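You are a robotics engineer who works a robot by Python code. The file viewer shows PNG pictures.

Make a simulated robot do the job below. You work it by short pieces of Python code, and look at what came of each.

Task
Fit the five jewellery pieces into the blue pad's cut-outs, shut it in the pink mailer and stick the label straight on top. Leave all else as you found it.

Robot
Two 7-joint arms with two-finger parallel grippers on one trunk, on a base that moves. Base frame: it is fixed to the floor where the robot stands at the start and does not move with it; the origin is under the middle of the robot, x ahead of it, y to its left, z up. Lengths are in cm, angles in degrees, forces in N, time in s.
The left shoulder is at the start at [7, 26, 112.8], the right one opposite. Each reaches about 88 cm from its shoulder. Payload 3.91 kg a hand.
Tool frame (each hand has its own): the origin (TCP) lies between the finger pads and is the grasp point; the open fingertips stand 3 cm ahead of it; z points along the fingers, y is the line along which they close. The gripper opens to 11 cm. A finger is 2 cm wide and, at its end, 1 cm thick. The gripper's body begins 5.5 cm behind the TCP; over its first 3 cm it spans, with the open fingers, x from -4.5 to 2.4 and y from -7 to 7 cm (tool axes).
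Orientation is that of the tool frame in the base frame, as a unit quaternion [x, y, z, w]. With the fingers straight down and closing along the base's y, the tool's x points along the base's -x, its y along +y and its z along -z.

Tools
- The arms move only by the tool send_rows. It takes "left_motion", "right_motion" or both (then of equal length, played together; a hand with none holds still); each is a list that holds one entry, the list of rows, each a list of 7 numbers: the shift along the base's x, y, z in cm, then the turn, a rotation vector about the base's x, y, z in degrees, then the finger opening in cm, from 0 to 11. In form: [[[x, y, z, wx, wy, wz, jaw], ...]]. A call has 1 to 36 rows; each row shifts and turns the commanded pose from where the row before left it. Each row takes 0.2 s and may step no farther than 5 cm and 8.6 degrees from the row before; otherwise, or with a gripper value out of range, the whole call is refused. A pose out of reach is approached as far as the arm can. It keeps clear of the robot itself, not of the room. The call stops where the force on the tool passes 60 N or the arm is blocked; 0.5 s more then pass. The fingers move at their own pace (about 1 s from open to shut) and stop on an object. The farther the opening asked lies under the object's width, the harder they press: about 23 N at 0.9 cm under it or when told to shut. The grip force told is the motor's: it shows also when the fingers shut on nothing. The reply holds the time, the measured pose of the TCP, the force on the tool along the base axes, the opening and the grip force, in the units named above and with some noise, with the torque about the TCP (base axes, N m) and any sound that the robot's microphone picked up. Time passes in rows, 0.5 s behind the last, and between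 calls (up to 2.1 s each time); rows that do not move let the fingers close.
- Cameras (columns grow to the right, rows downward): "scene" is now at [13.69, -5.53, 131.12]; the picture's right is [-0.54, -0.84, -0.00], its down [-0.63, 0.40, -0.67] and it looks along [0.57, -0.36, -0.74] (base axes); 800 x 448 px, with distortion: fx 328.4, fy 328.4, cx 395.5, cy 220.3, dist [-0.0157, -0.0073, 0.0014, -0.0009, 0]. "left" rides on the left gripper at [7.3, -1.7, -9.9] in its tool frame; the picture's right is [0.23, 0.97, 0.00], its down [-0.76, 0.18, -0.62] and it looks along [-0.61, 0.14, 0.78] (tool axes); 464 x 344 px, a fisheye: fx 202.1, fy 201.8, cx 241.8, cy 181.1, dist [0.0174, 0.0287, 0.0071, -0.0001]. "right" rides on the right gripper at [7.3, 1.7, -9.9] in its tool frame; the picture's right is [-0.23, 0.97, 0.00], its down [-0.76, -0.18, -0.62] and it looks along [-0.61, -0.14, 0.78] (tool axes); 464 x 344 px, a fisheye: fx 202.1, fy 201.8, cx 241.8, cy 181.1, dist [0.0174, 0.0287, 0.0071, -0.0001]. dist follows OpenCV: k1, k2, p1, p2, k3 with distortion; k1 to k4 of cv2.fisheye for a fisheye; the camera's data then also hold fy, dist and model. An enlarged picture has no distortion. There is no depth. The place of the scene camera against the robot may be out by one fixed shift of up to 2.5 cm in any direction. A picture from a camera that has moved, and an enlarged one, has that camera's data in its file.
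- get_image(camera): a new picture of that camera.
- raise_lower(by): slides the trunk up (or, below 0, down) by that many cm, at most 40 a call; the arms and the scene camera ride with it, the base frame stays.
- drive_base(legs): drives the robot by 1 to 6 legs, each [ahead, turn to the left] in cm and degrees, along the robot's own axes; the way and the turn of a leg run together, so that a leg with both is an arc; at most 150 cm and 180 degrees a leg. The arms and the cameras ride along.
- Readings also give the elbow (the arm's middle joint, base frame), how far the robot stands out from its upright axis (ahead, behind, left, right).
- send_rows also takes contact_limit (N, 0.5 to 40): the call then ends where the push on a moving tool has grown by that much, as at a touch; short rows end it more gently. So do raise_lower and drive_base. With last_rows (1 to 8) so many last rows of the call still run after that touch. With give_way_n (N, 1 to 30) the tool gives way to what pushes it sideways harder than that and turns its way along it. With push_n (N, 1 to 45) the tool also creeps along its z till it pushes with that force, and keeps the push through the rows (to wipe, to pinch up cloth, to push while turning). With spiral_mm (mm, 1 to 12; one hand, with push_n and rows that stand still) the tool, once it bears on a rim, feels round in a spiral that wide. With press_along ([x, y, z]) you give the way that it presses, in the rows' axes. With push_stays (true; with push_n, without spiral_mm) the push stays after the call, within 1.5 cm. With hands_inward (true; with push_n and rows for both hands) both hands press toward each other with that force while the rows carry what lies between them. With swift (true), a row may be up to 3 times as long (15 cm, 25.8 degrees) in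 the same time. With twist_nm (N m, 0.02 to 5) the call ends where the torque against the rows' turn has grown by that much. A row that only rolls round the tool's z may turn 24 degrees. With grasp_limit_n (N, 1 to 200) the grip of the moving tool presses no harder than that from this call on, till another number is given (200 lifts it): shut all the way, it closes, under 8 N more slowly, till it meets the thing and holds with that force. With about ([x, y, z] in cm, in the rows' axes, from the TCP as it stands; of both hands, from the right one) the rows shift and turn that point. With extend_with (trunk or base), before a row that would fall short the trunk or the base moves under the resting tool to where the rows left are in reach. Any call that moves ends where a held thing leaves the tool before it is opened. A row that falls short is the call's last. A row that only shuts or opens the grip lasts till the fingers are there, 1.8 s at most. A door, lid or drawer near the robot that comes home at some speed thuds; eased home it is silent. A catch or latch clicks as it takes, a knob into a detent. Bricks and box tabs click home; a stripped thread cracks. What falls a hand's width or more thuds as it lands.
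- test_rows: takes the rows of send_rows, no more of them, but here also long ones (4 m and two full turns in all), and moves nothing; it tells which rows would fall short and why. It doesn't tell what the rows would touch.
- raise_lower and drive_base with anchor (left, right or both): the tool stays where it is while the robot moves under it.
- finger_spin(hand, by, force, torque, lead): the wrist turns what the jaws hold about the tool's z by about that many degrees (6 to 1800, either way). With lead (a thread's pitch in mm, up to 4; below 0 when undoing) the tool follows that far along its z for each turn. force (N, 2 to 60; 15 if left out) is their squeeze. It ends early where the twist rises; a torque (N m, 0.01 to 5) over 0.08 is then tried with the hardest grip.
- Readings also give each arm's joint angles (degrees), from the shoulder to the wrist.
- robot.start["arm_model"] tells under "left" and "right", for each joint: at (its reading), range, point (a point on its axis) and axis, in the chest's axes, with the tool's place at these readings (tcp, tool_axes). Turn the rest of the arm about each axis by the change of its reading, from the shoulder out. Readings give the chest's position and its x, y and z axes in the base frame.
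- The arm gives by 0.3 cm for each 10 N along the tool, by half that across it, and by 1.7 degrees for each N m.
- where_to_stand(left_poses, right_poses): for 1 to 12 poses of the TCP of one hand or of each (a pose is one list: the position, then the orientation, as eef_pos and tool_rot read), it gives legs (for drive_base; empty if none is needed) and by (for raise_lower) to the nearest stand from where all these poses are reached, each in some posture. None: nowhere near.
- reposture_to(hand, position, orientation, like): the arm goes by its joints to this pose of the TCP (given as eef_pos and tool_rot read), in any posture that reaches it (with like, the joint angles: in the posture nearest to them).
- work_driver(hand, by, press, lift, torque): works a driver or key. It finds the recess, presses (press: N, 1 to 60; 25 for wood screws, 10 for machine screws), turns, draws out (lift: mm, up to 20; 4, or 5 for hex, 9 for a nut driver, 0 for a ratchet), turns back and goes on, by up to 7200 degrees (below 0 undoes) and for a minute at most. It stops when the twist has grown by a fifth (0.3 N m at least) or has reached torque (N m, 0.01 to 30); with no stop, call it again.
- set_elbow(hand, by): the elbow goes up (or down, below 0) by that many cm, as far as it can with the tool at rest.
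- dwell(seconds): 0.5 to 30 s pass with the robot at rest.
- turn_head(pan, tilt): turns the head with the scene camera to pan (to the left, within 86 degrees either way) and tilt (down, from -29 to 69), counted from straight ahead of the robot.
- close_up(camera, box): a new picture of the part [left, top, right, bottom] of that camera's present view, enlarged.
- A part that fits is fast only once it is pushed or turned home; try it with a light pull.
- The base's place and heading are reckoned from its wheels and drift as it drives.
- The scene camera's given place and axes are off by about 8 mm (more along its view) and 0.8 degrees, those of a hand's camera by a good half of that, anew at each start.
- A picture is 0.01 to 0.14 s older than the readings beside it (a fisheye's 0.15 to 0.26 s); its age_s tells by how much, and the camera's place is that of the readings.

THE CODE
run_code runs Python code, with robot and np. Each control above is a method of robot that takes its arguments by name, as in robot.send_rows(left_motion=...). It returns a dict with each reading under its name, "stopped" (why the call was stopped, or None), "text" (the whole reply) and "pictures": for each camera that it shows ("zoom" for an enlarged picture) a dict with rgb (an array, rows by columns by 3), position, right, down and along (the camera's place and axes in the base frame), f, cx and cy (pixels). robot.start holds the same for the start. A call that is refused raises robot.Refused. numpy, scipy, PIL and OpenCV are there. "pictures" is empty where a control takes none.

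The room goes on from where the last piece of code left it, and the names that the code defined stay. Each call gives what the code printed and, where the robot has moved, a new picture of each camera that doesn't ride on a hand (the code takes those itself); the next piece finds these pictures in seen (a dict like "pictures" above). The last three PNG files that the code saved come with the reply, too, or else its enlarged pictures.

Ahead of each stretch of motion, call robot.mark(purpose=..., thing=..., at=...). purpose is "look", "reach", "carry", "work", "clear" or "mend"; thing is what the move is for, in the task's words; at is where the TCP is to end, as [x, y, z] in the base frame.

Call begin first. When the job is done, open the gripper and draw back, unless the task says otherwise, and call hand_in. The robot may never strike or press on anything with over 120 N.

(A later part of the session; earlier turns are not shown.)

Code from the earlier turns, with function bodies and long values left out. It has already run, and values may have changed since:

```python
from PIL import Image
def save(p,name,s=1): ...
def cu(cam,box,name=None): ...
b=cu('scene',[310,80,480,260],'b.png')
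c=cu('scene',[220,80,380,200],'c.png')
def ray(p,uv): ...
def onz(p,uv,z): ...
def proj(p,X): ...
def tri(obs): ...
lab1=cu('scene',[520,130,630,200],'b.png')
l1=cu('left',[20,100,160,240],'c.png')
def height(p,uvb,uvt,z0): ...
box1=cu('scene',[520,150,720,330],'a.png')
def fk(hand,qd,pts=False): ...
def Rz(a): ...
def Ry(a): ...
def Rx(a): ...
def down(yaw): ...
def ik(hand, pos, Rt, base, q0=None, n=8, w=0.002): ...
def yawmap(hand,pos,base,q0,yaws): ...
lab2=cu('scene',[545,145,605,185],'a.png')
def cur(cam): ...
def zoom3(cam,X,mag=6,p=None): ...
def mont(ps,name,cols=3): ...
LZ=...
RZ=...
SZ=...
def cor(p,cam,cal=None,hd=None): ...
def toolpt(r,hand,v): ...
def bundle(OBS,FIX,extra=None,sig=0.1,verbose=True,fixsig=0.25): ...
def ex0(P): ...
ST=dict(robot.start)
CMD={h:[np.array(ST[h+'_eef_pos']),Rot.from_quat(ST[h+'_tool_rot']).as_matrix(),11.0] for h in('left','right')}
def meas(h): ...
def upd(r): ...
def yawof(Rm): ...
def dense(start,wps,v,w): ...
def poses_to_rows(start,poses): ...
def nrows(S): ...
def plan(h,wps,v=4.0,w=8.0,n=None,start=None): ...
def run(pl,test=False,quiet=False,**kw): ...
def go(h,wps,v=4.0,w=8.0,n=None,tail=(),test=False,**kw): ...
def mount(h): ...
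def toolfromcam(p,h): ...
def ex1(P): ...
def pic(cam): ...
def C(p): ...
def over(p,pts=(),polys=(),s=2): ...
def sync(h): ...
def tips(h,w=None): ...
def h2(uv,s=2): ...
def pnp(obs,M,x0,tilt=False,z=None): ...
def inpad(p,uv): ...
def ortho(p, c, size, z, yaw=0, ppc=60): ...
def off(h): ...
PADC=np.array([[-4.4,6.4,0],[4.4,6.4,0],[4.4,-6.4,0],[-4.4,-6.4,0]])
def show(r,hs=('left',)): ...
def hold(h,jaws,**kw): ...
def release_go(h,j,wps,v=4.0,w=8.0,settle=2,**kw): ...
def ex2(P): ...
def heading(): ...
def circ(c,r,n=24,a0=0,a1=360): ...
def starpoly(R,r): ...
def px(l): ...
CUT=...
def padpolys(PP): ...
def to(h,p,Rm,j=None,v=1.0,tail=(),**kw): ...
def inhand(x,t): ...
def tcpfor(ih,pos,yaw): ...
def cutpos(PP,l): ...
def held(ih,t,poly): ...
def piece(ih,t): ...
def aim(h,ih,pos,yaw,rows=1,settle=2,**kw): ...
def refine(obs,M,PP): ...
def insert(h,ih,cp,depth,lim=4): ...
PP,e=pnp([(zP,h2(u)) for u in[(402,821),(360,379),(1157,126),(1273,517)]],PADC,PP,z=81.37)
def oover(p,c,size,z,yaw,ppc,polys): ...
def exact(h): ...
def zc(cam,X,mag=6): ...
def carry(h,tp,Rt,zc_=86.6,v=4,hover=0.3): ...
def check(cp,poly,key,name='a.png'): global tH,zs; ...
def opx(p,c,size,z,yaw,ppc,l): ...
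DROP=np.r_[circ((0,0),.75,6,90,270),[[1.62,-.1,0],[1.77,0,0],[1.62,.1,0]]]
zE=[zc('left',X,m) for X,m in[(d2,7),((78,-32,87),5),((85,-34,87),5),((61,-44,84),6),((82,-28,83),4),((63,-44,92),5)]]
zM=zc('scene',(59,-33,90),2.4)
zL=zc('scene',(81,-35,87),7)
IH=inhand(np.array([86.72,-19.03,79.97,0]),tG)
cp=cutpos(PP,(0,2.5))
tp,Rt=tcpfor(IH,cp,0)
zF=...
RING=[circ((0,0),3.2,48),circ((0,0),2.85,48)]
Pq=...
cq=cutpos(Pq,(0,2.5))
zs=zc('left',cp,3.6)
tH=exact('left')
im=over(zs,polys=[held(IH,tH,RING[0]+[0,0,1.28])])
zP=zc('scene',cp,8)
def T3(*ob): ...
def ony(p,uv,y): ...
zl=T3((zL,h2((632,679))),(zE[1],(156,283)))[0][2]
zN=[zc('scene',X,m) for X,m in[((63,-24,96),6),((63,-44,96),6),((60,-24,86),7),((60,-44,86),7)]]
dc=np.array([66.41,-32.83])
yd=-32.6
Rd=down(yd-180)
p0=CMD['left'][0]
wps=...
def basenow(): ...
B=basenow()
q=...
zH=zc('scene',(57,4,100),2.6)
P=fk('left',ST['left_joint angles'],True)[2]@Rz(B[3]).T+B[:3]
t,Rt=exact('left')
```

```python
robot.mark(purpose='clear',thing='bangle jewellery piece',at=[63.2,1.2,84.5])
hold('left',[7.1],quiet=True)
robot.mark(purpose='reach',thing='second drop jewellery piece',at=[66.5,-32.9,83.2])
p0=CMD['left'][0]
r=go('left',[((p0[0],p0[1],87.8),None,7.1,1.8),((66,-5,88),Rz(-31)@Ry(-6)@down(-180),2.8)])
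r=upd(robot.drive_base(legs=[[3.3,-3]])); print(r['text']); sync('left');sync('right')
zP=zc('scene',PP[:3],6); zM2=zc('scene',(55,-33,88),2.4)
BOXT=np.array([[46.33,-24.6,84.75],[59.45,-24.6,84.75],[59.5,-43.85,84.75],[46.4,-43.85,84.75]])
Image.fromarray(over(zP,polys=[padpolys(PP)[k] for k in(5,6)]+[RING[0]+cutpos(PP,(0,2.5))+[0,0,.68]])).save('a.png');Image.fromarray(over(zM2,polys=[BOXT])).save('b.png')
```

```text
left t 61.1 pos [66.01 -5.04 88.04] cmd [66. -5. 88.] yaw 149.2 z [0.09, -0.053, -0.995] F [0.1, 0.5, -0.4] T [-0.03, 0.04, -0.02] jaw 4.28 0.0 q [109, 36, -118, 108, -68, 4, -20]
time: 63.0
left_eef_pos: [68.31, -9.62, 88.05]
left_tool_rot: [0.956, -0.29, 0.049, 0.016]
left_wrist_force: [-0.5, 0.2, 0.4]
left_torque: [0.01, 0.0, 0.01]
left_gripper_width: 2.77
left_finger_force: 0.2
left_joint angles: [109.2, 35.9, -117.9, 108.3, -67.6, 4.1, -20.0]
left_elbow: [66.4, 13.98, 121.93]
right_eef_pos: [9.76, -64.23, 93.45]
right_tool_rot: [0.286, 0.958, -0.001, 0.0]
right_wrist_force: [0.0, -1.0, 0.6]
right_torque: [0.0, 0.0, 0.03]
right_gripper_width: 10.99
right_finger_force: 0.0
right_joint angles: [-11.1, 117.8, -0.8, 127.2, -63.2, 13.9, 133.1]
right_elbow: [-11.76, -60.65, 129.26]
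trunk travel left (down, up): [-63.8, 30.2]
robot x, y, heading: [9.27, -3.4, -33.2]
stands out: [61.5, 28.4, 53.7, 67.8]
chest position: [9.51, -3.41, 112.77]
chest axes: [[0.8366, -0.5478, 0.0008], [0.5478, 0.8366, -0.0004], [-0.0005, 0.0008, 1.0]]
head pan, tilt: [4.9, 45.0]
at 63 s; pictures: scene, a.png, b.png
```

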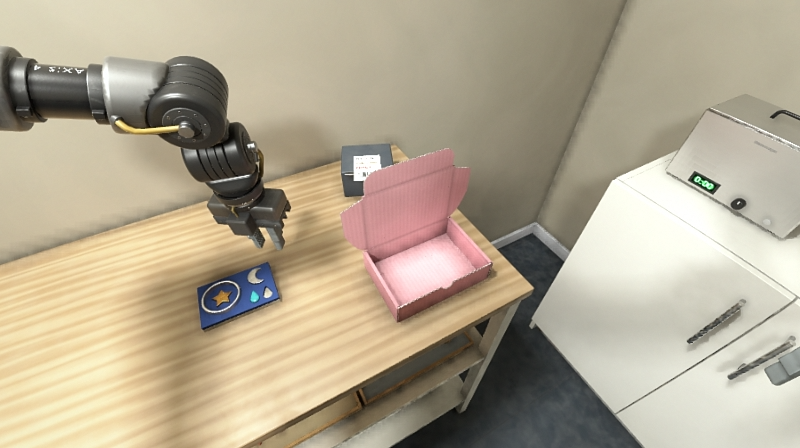

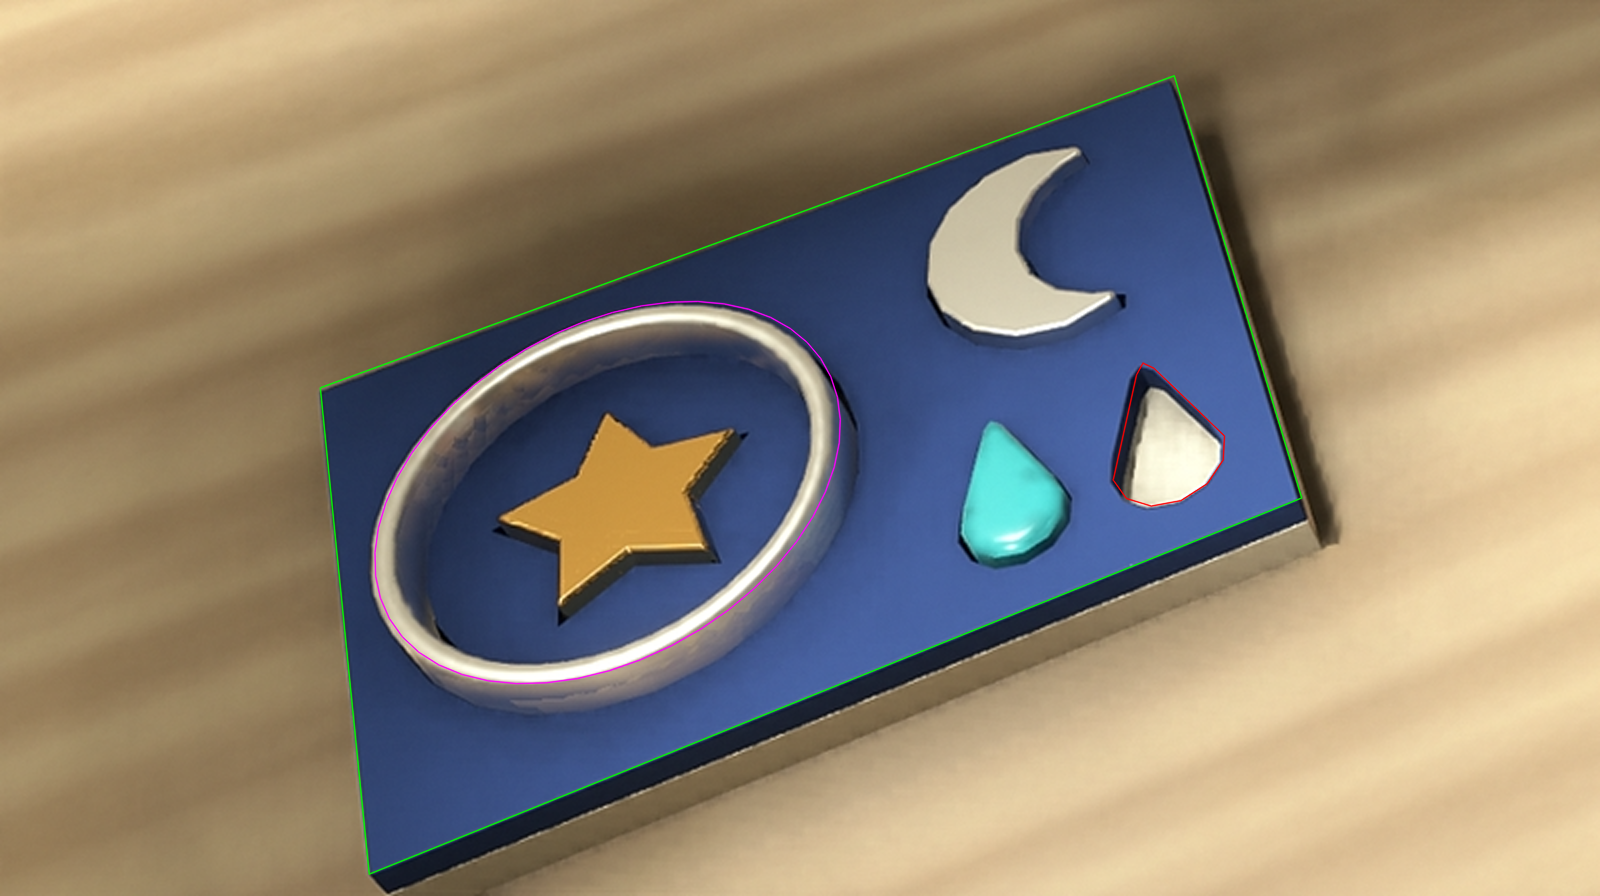

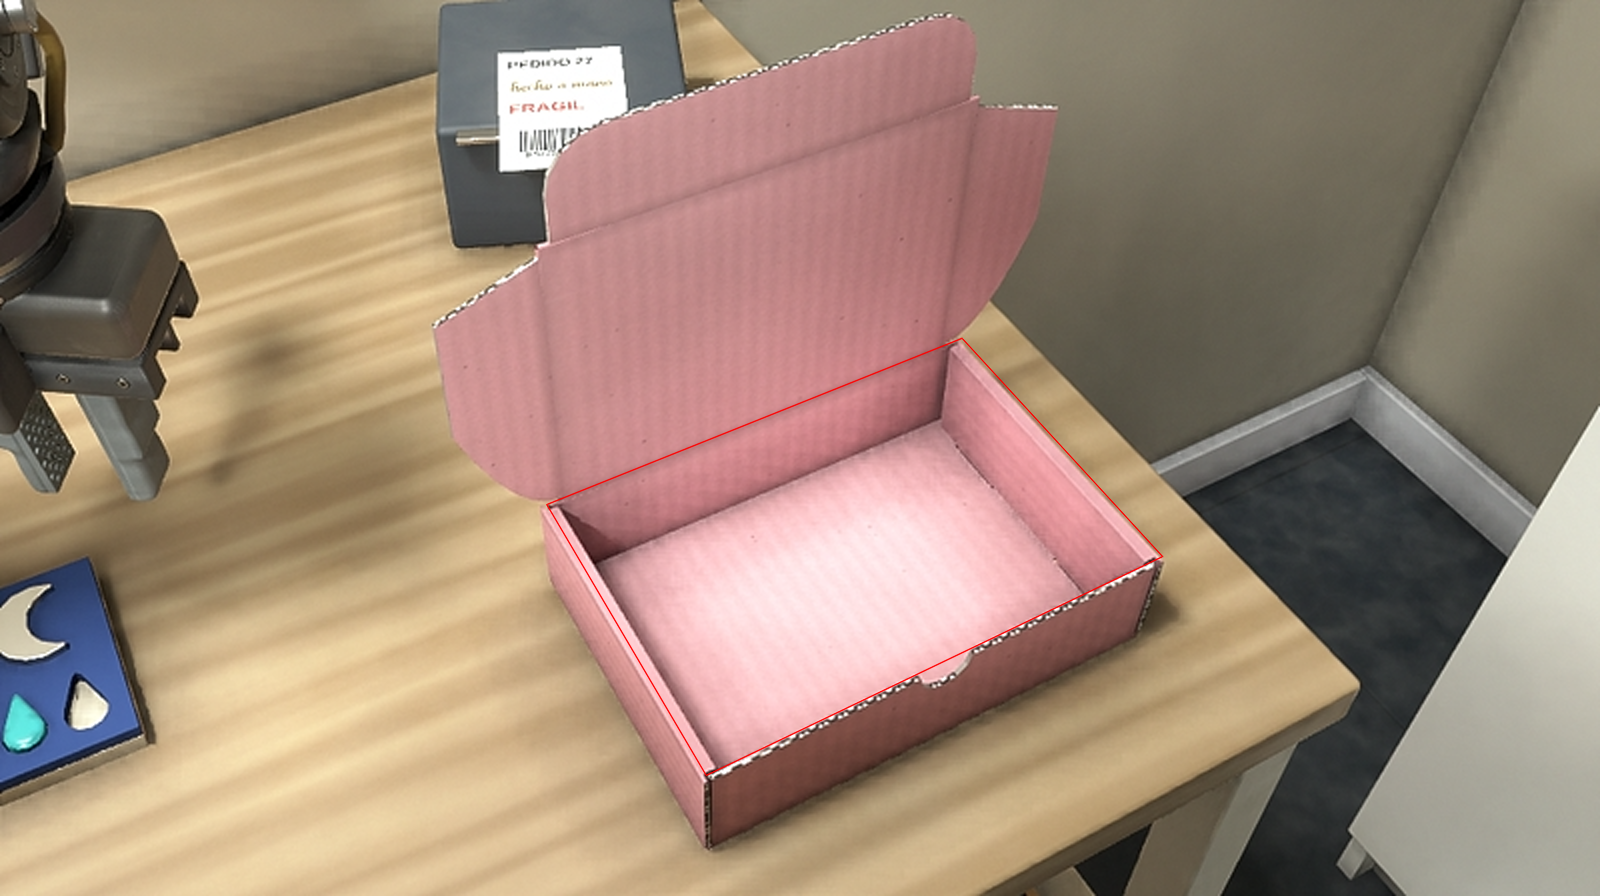

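```python
wps=[((69,-27,86.3),Rd,2.8,4),((dc[0]+.4,dc[1],84.7),Rd,2.8)]
ok=go('left',wps+[((dc[0]+.15,dc[1]-.1,83.2),Rd,2.2)],test=True)
B=basenow(); q=ST['left_joint angles']
for p,Rm,j in plan('left',wps)[3::2]+[((dc[0]+.15,dc[1]-.1,83.2),Rd,2)]:
    e,q=ik('left',p,Rm,B,q0=q,n=1); P=fk('left',q,True)[2]@Rz(B[3]).T+B[:3]; print(np.array(p),round(e,2),q.round(0),P[3],P[4],P[5])
if 'every' in ok and P[4][2]>108:
    r=go('left',wps,tail=[2.8]*3)
    zs=zc('left',(66.8,-33,80.6),8); Image.fromarray(oover(zs,dc,(5,4),80.57,yd,160,[DROP])).save('a.png'); save(zc('scene',(62,-32,100),3),'b.png',2); save(pic('left'),'c.png',2)
    print(fk('left',ST['left_joint angles'],True)[2][3:]@Rz(B[3]).T+B[:3])
```

```text
9 rows: every row is in reach
[ 68.81 -21.49  86.85] 0.0 [ 104.   17. -118.   83.  -68.   15.  -23.] [ 64.4    1.5  120.61] [ 66.14 -20.67 113.27] [ 68.29 -21.14 105.84]
[ 68.1  -29.22  85.66] 0.0 [ 101.    2. -121.   62.  -67.   24.  -28.] [ 60.28  -7.06 118.64] [ 64.93 -28.94 111.73] [ 68.1  -29.21 104.66]
[ 66.81 -32.83  84.7 ] 0.0 [  99.   -5. -124.   52.  -67.   28.  -29.] [ 57.5  -10.85 117.14] [ 63.15 -32.59 110.52] [ 66.82 -32.83 103.7 ]
[ 66.56 -32.93  83.2 ] 0.0 [  98.   -6. -124.   52.  -66.   27.  -28.] [ 57.46 -11.05 116.13] [ 63.03 -32.68 109.09] [ 66.57 -32.93 102.2 ]
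left t 65.2 pos [ 66.72 -32.95  84.93] cmd [ 66.81 -32.83  84.7 ] yaw 147.3 z [0.001, -0.002, -1.0] F [1.2, 0.2, 0.1] T [-0.01, 0.0, -0.01] jaw 2.77 0.1 q [98, -5, -121, 52, -70, 26, -31]
[[ 57.69 -10.7  116.75]
 [ 63.31 -32.65 110.85]
 [ 66.7  -32.78 103.88]
 [ 66.69 -32.8   98.38]]
at 65 s; pictures: scene, a.png, b.png, c.png
```

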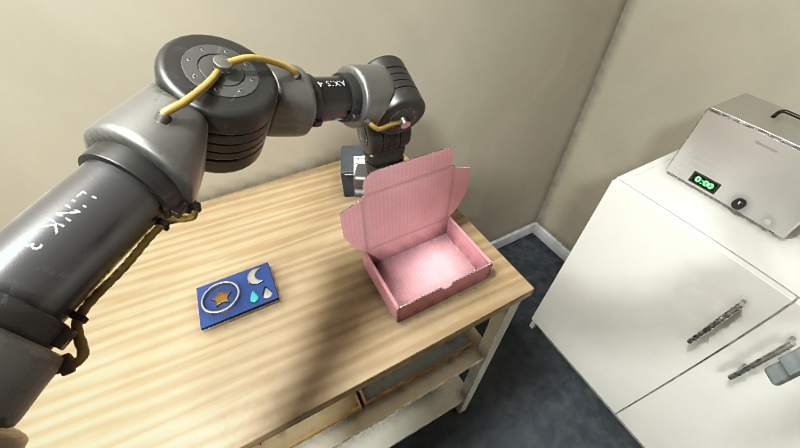

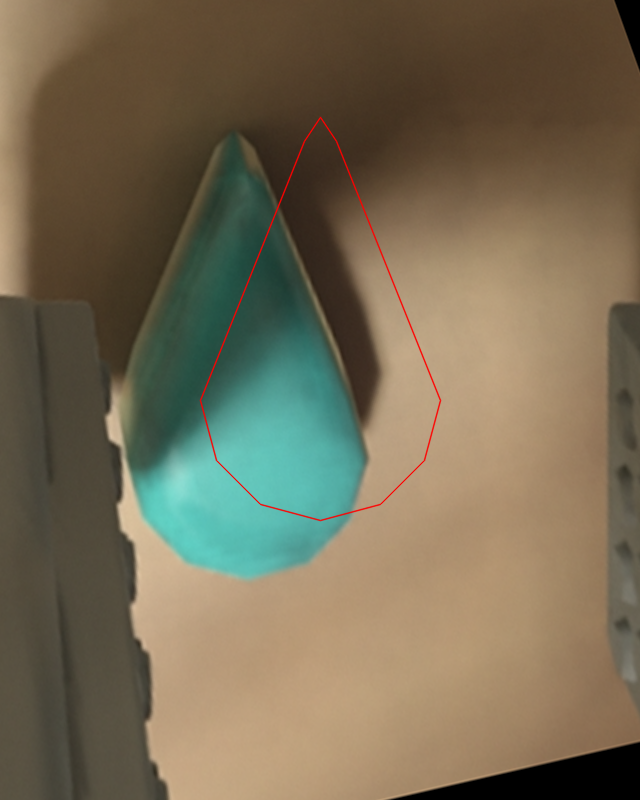

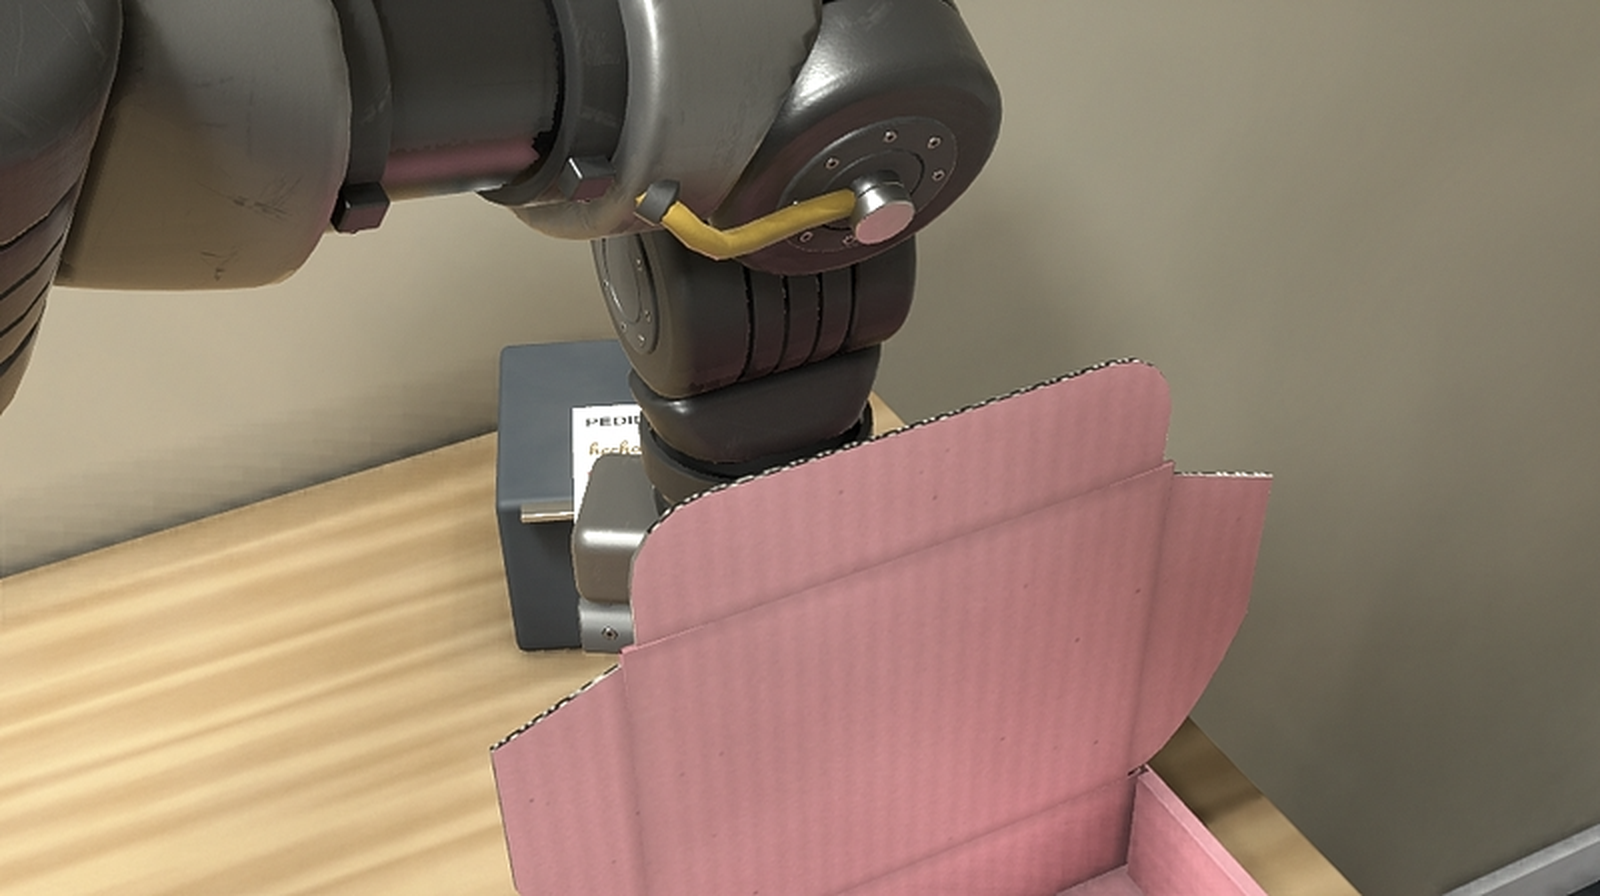

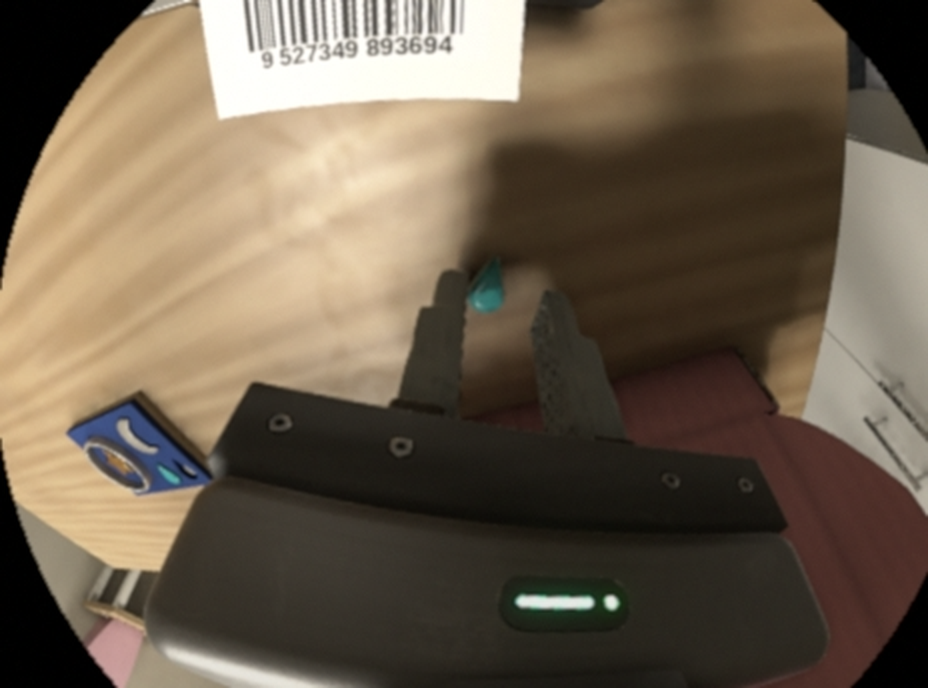

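```python
zLab=[zc('left',(76.2,-30,87.25),6),zc('left',(73.9,-35.7,87.25),6),zc('left',(59.5,-43.8,82),6)]
uv=opx(zs,dc,(5,4),80.57,yd,160,[(368,459),(352,519),(308,564),(248,580),(187,564),(143,519),(121,408),(235,129)])
x,e=pnp([(zs,u) for u in uv],np.r_[DROP[[6,5,4,3,2,1]]+[0,0,.6],DROP[[0,8]]],[66,-33,80,yd],z=79.97);print(x,e)
g=x[:3]+Rz(x[3])@[.25,0,0]; g[2]=83.3; xd=x
r=to('left',g,down(x[3]-180),2.3,tail=[0.4,0.4],grasp_limit_n=9)
zs=zc('left',(66.8,-32.6,80.6),8); tG=exact('left')
Image.fromarray(oover(zs,x,(5,4),80.57,x[3],160,[DROP])).save('a.png'); mont(zLab,'b.png')
```

```text
[ 66.35 -32.25  79.97 -32.58] [0.   0.   0.01 0.01 0.01 0.01 0.01 0.04]
left t 67.4 pos [ 66.78 -32.35  83.15] cmd [ 66.56 -32.39  83.3 ] yaw 147.4 z [-0.004, 0.001, -1.0] F [0.1, 0.0, -0.5] T [0.06, 0.0, 0.0] jaw 1.42 7.0 q [97, -4, -121, 53, -69, 24, -30]
b.png tile 500 500
at 67 s; pictures: scene, a.png, b.png
```

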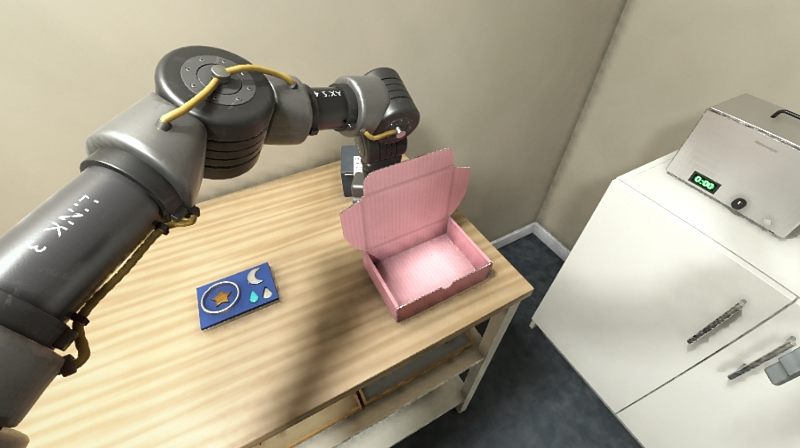

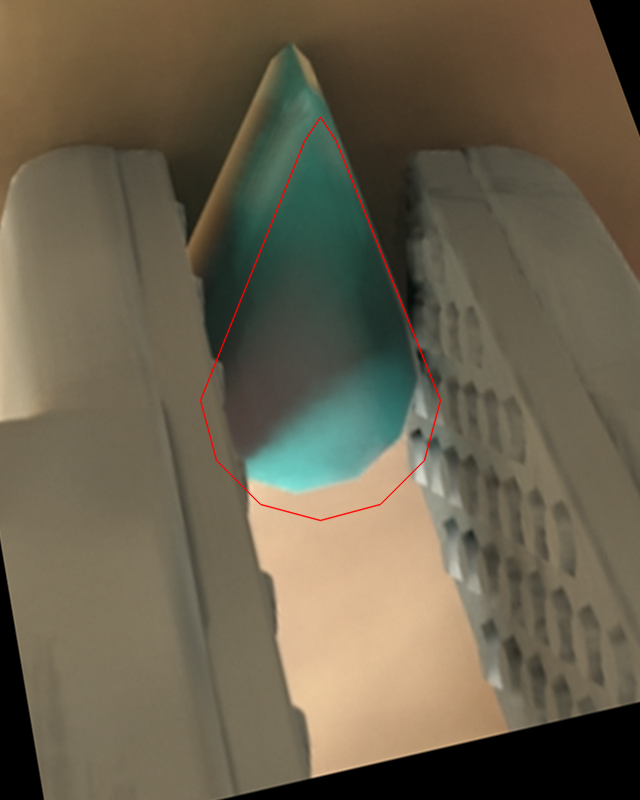

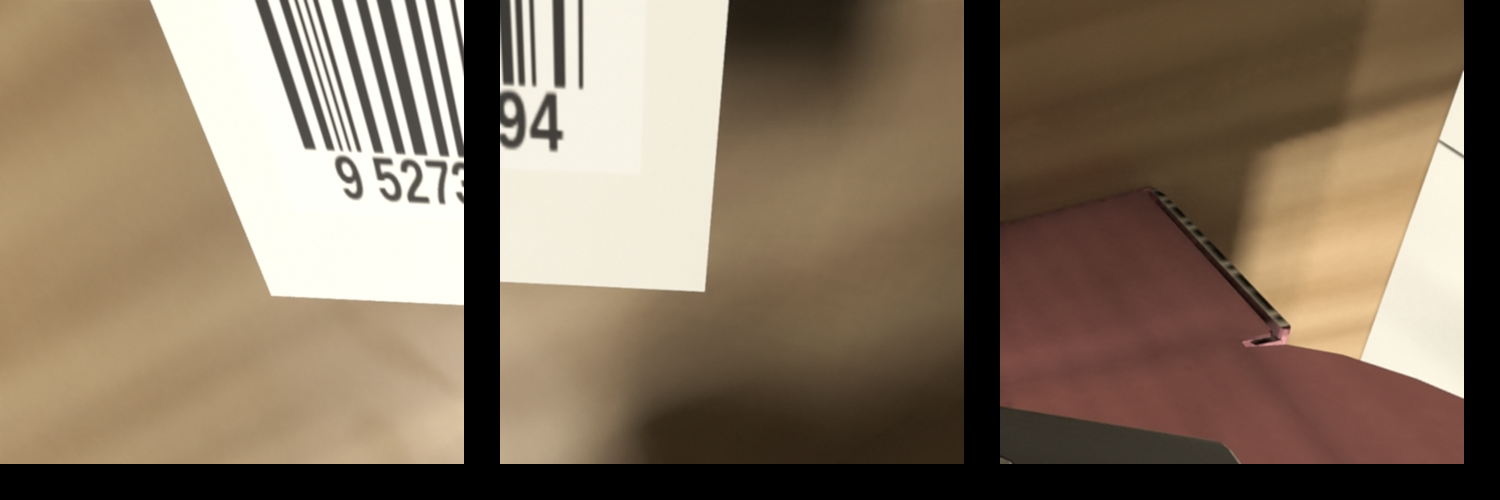

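```python
uv=opx(zs,xd,(5,4),80.57,xd[3],160,[(401,436),(357,479),(296,494),(292,40),(308,88)])
x,e=pnp([(zs,u) for u in uv],np.r_[DROP[[5,4,3]]+[0,0,.6],DROP[[8]],DROP[[8]]+[0,0,.6]],xd,z=79.97);print(x,e)
PP[:2]+=[-.03,.03]
IH=inhand(x,tG); cp=cutpos(PP,(-2.8,-4.8)); tp,Rt=tcpfor(IH,cp,PP[3]);print(tp,yawof(Rt))
robot.mark(purpose='carry',thing='second drop jewellery piece',at=[float(v) for v in tp-[0,0,.2]])
p0=CMD['left'][0]
r=go('left',[((p0[0]+.5,p0[1]+.3,86),None,None,2),((68,-16,86.8),None,None,5),((tp[0]+.3,tp[1]-.4,86.6),Rt,None,1.5),(tp+[-.1,0,.42],Rt,None)],tail=[.4]*3)
check(cp,DROP,'d2')
zP=zc('scene',cp,10);Image.fromarray(over(zP,polys=[padpolys(PP)[5],held(IH,tH,DROP),padpolys(PP)[6]])).save('c.png')
```

```text
[ 66.57 -32.24  79.97 -34.46] [0.01 0.01 0.02 0.03 0.01]
[61.33 -6.49 84.55] -178.55875308929558
left t 70.3 pos [61.39 -6.47 84.66] cmd [61.23 -6.49 84.97] yaw -178.9 z [-0.005, -0.003, -1.0] F [0.3, -0.6, 1.1] T [0.06, -0.01, 0.01] jaw 1.42 7.8 q [106, 38, -117, 121, -68, 2, 25]
piece-cut [0.05 0.02 0.12] -0.30119243604142454
at 70 s; pictures: scene, a.png, c.png
```

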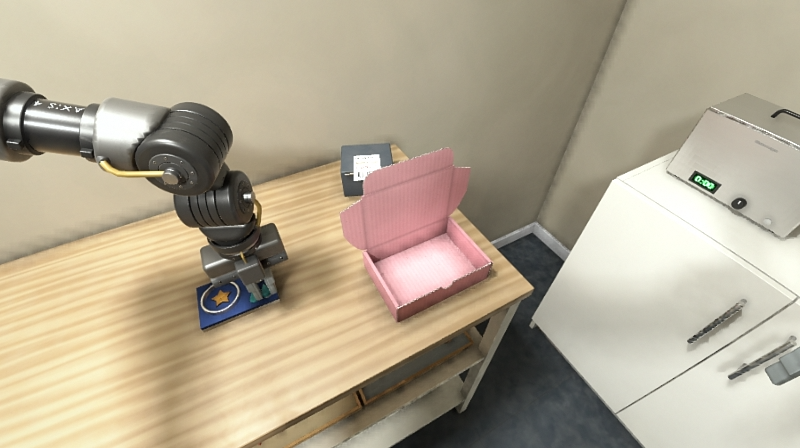

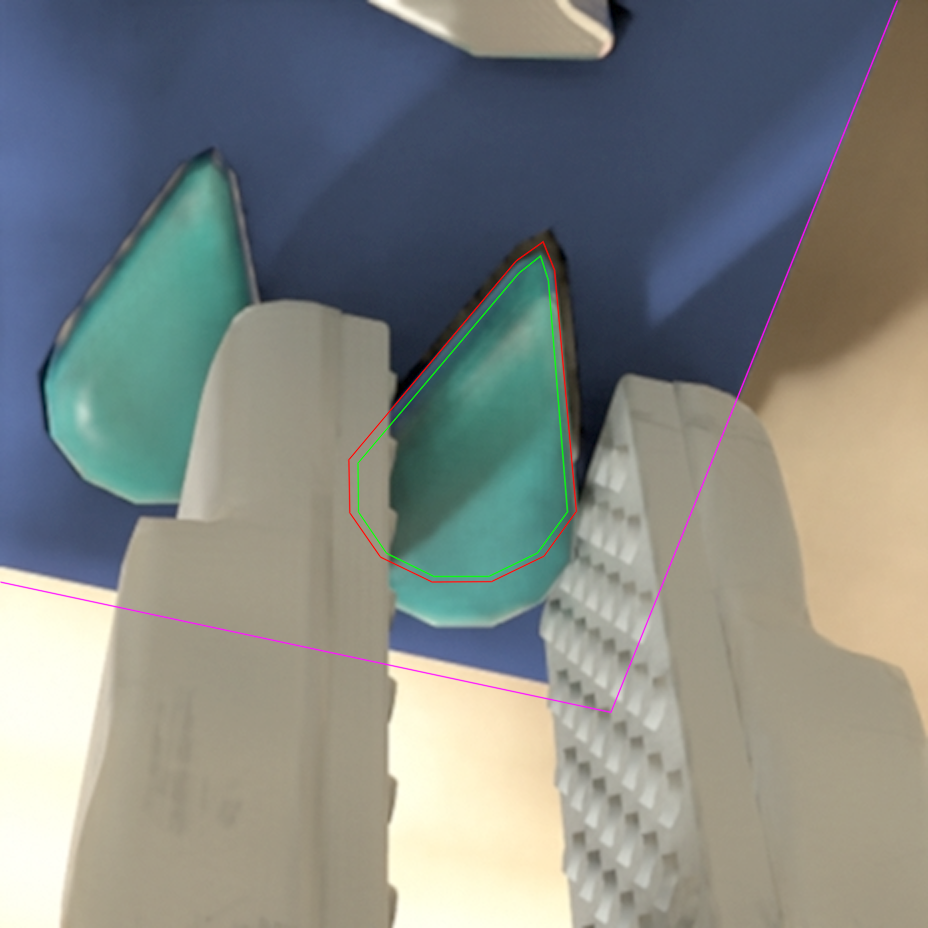

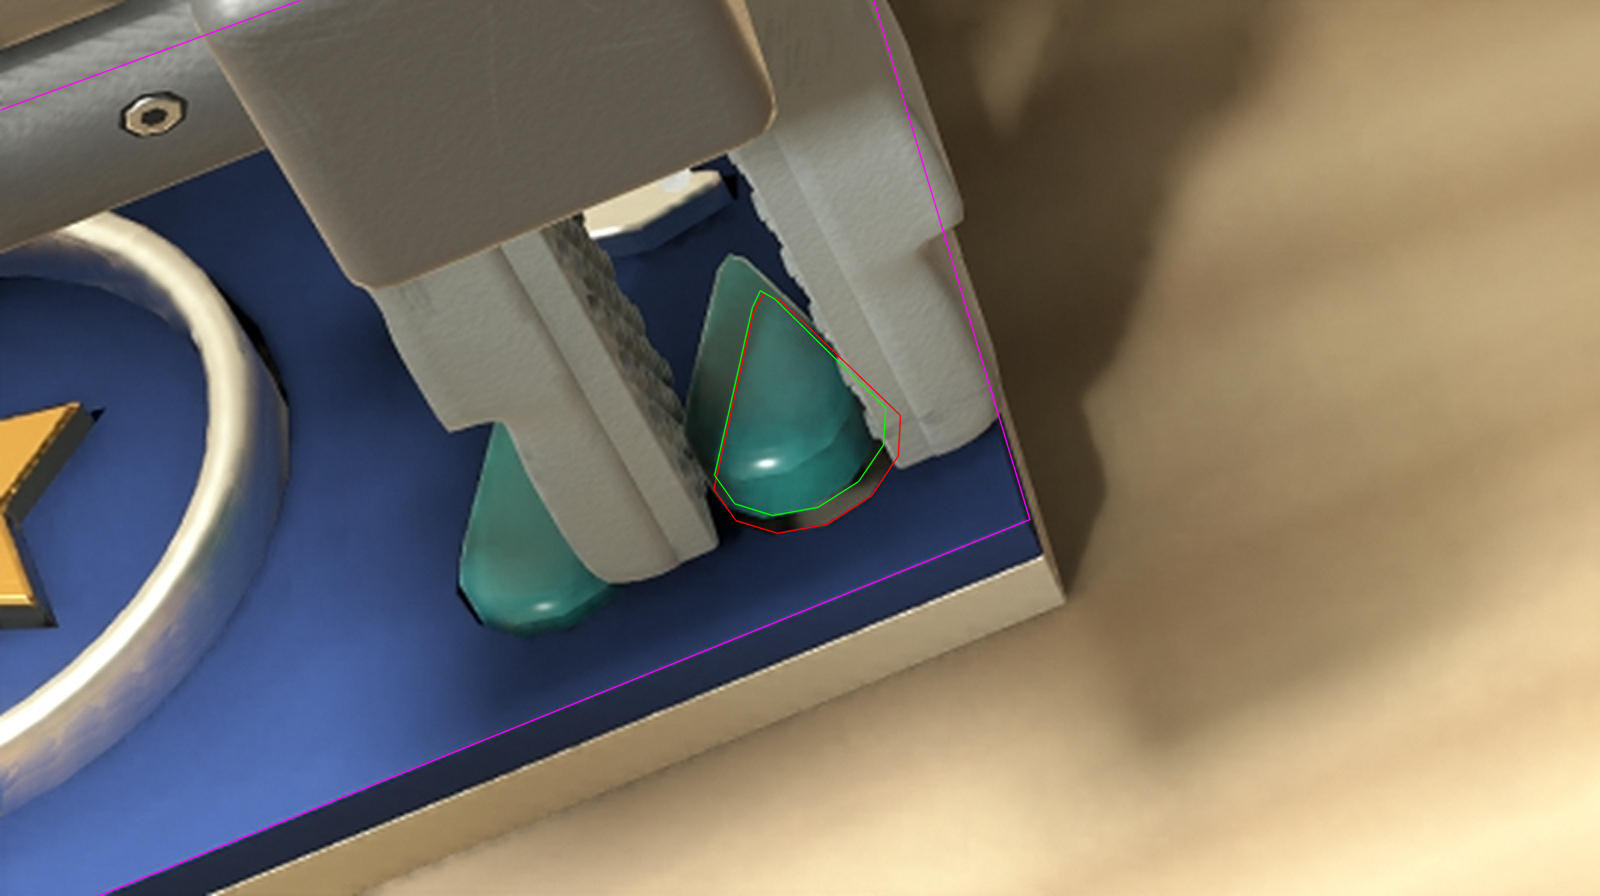

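```python
robot.mark(purpose='work',thing='second drop jewellery piece',at=[float(v) for v in tp-[0,0,.2]])
r=insert('left',IH,cp+[0.05,-0.02,0],0.25,lim=3); check(cp,DROP+[0,0,.6],'d2')
zP=zc('scene',cp,10);save(zP,'b.png')
```

```text
shift [-0.   -0.04 -0.12]
left t 71.8 pos [61.39 -6.5  84.67] cmd [61.39 -6.5  84.67] yaw -178.9 z [-0.005, -0.003, -1.0] F [-0.1, -0.1, 0.6] T [-0.04, 0.0, 0.01] jaw 1.42 7.7 q [106, 37, -117, 121, -68, 2, 25]
  >> ["stopped in row 5 (left hand): the force on the tool changed by as much as was asked; the commanded pose now lies on the row's line, as far along as the tool got"]
   piece vs cut-out [0.   0.01 0.12]
piece-cut [ 0.05 -0.01  0.12] -0.34143261521927426
at 72 s; pictures: scene, a.png, b.png
```

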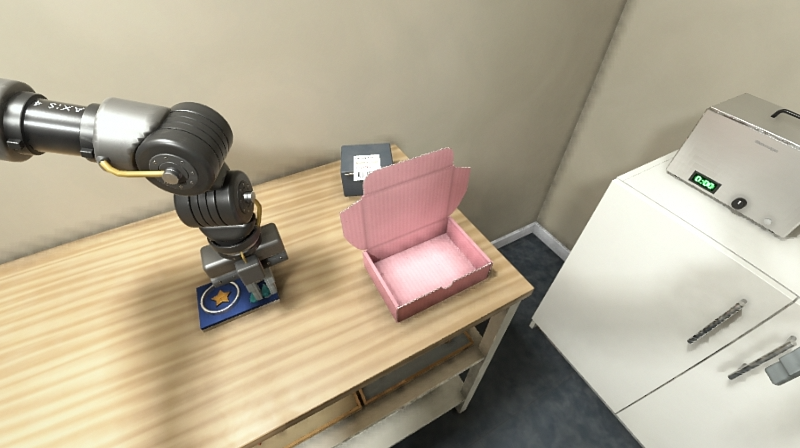

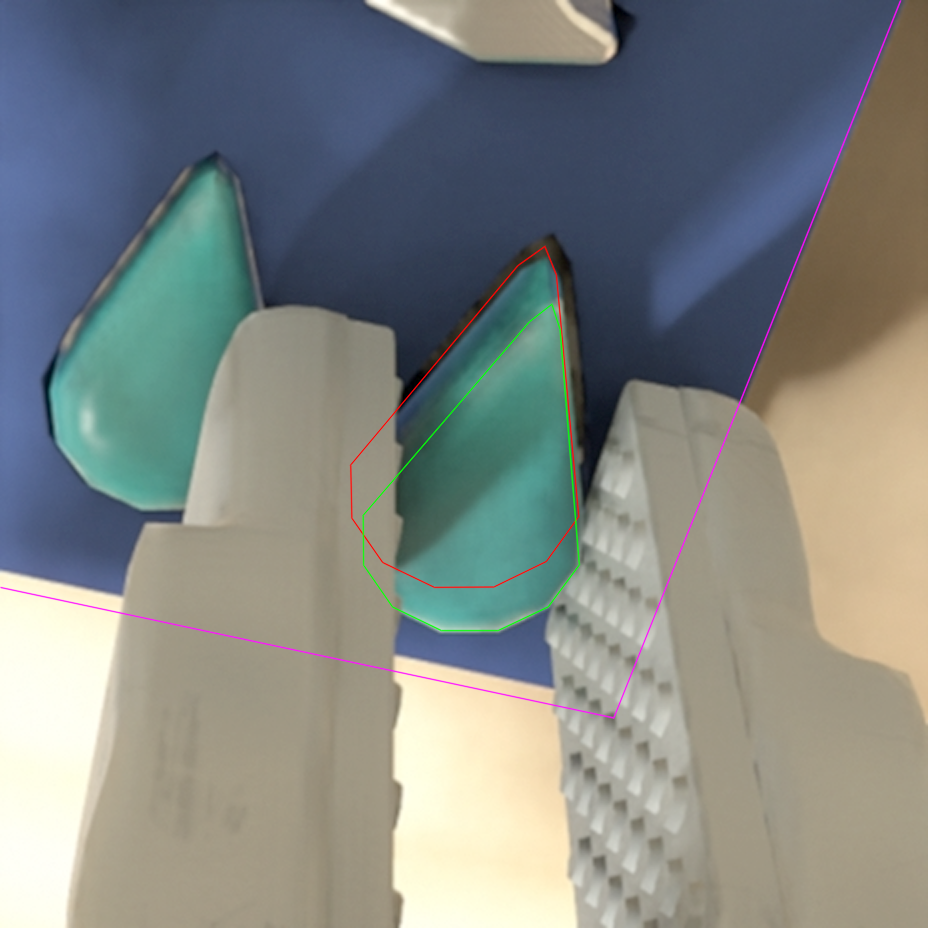

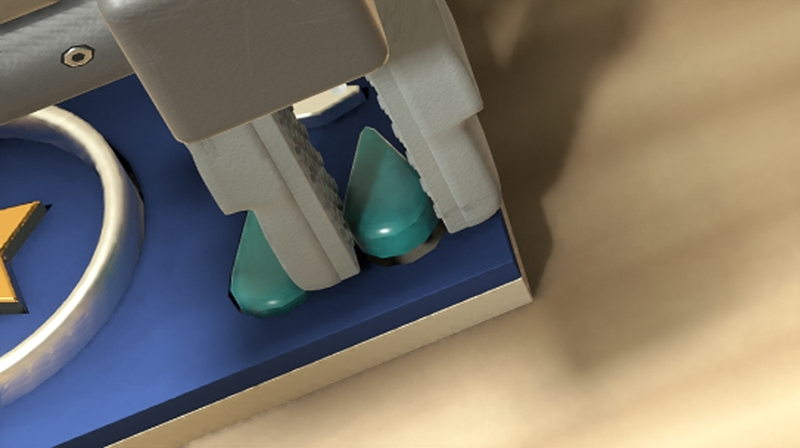

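```python
p0,Rm,j=CMD['left']; p1=p0+[0.02,-0.03,-0.22]
r=run({'left':[(p1,Rm,j)]*4}); check(cp,DROP+[0,0,.6],'d2')
zP=zc('scene',cp,14);save(zP,'b.png',1.5)
```

```text
left t 72.6 pos [61.39 -6.51 84.64] cmd [61.41 -6.53 84.45] yaw -178.8 z [-0.004, 0.001, -1.0] F [0.3, 0.9, 4.7] T [0.12, -0.02, 0.03] jaw 1.42 7.1 q [105, 37, -117, 121, -68, 2, 25]
piece-cut [ 0.06 -0.02  0.1 ] -0.2566940817264095
at 73 s; pictures: scene, a.png, b.png
```

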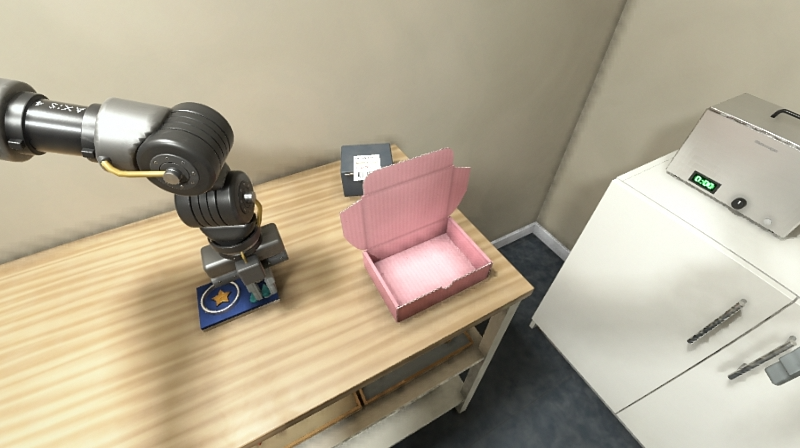

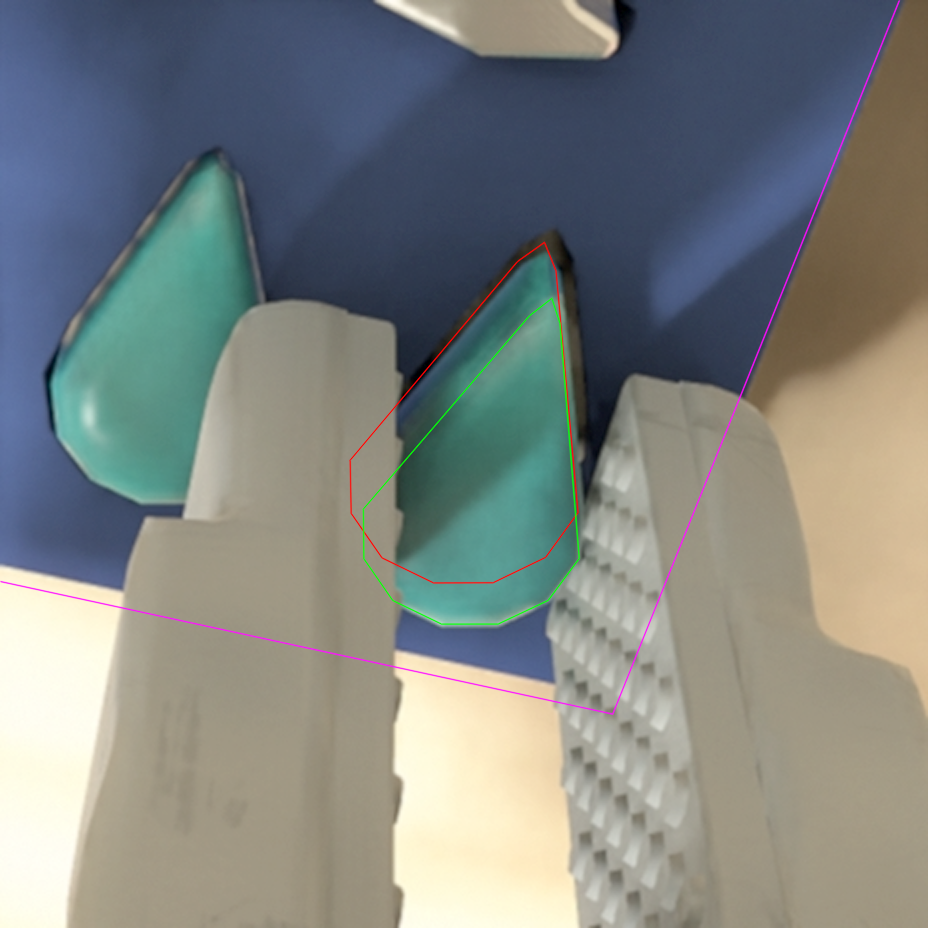

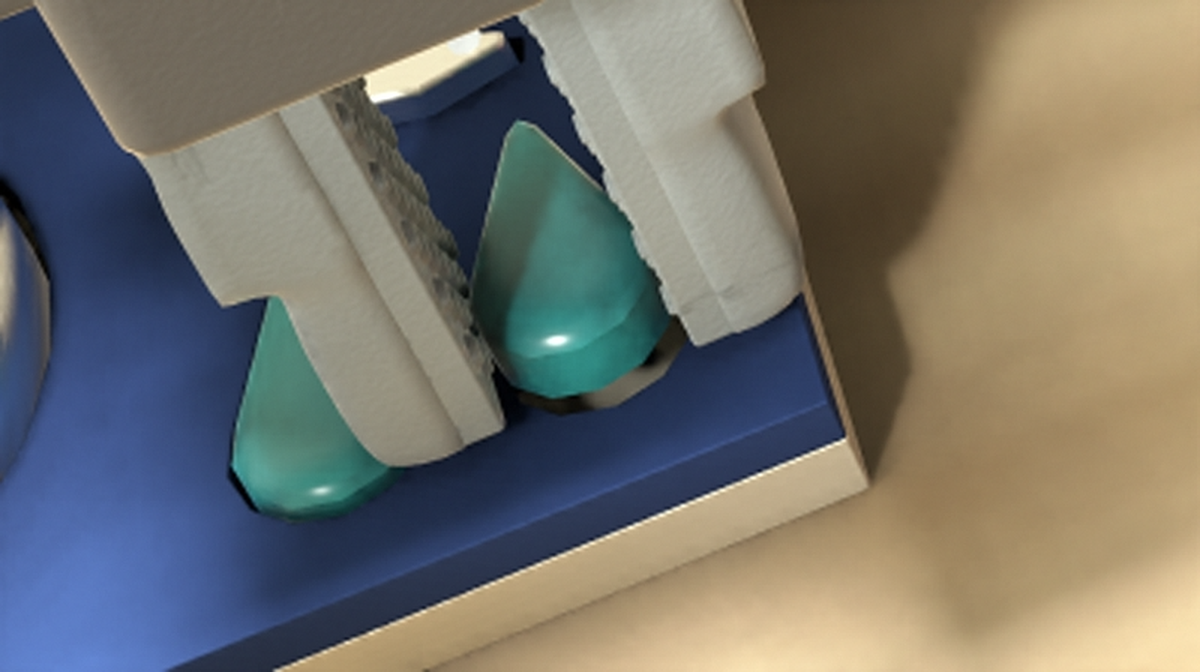

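```python
p0,Rm,j=CMD['left']; p1=p0+[-0.01,-0.035,0.19]; R1=Rz(0.8)@Rm
r=run({'left':[(p1,R1,j)]*3+[(p1,R1,2.1)]*2}); check(cp,DROP+[0,0,.6],'d2')
zP=zc('scene',cp,14);save(zP,'b.png',1.5)
```

```text
left t 74.1 pos [61.35 -6.55 84.65] cmd [61.4  -6.56 84.64] yaw -178.0 z [-0.003, 0.002, -1.0] F [0.3, 0.1, -1.2] T [-0.01, 0.0, -0.01] jaw 2.13 0.1 q [105, 37, -117, 121, -69, 2, 26]
piece-cut [ 0.02 -0.05  0.11] 0.5874949128769168
at 74 s; pictures: scene, a.png, b.png
```

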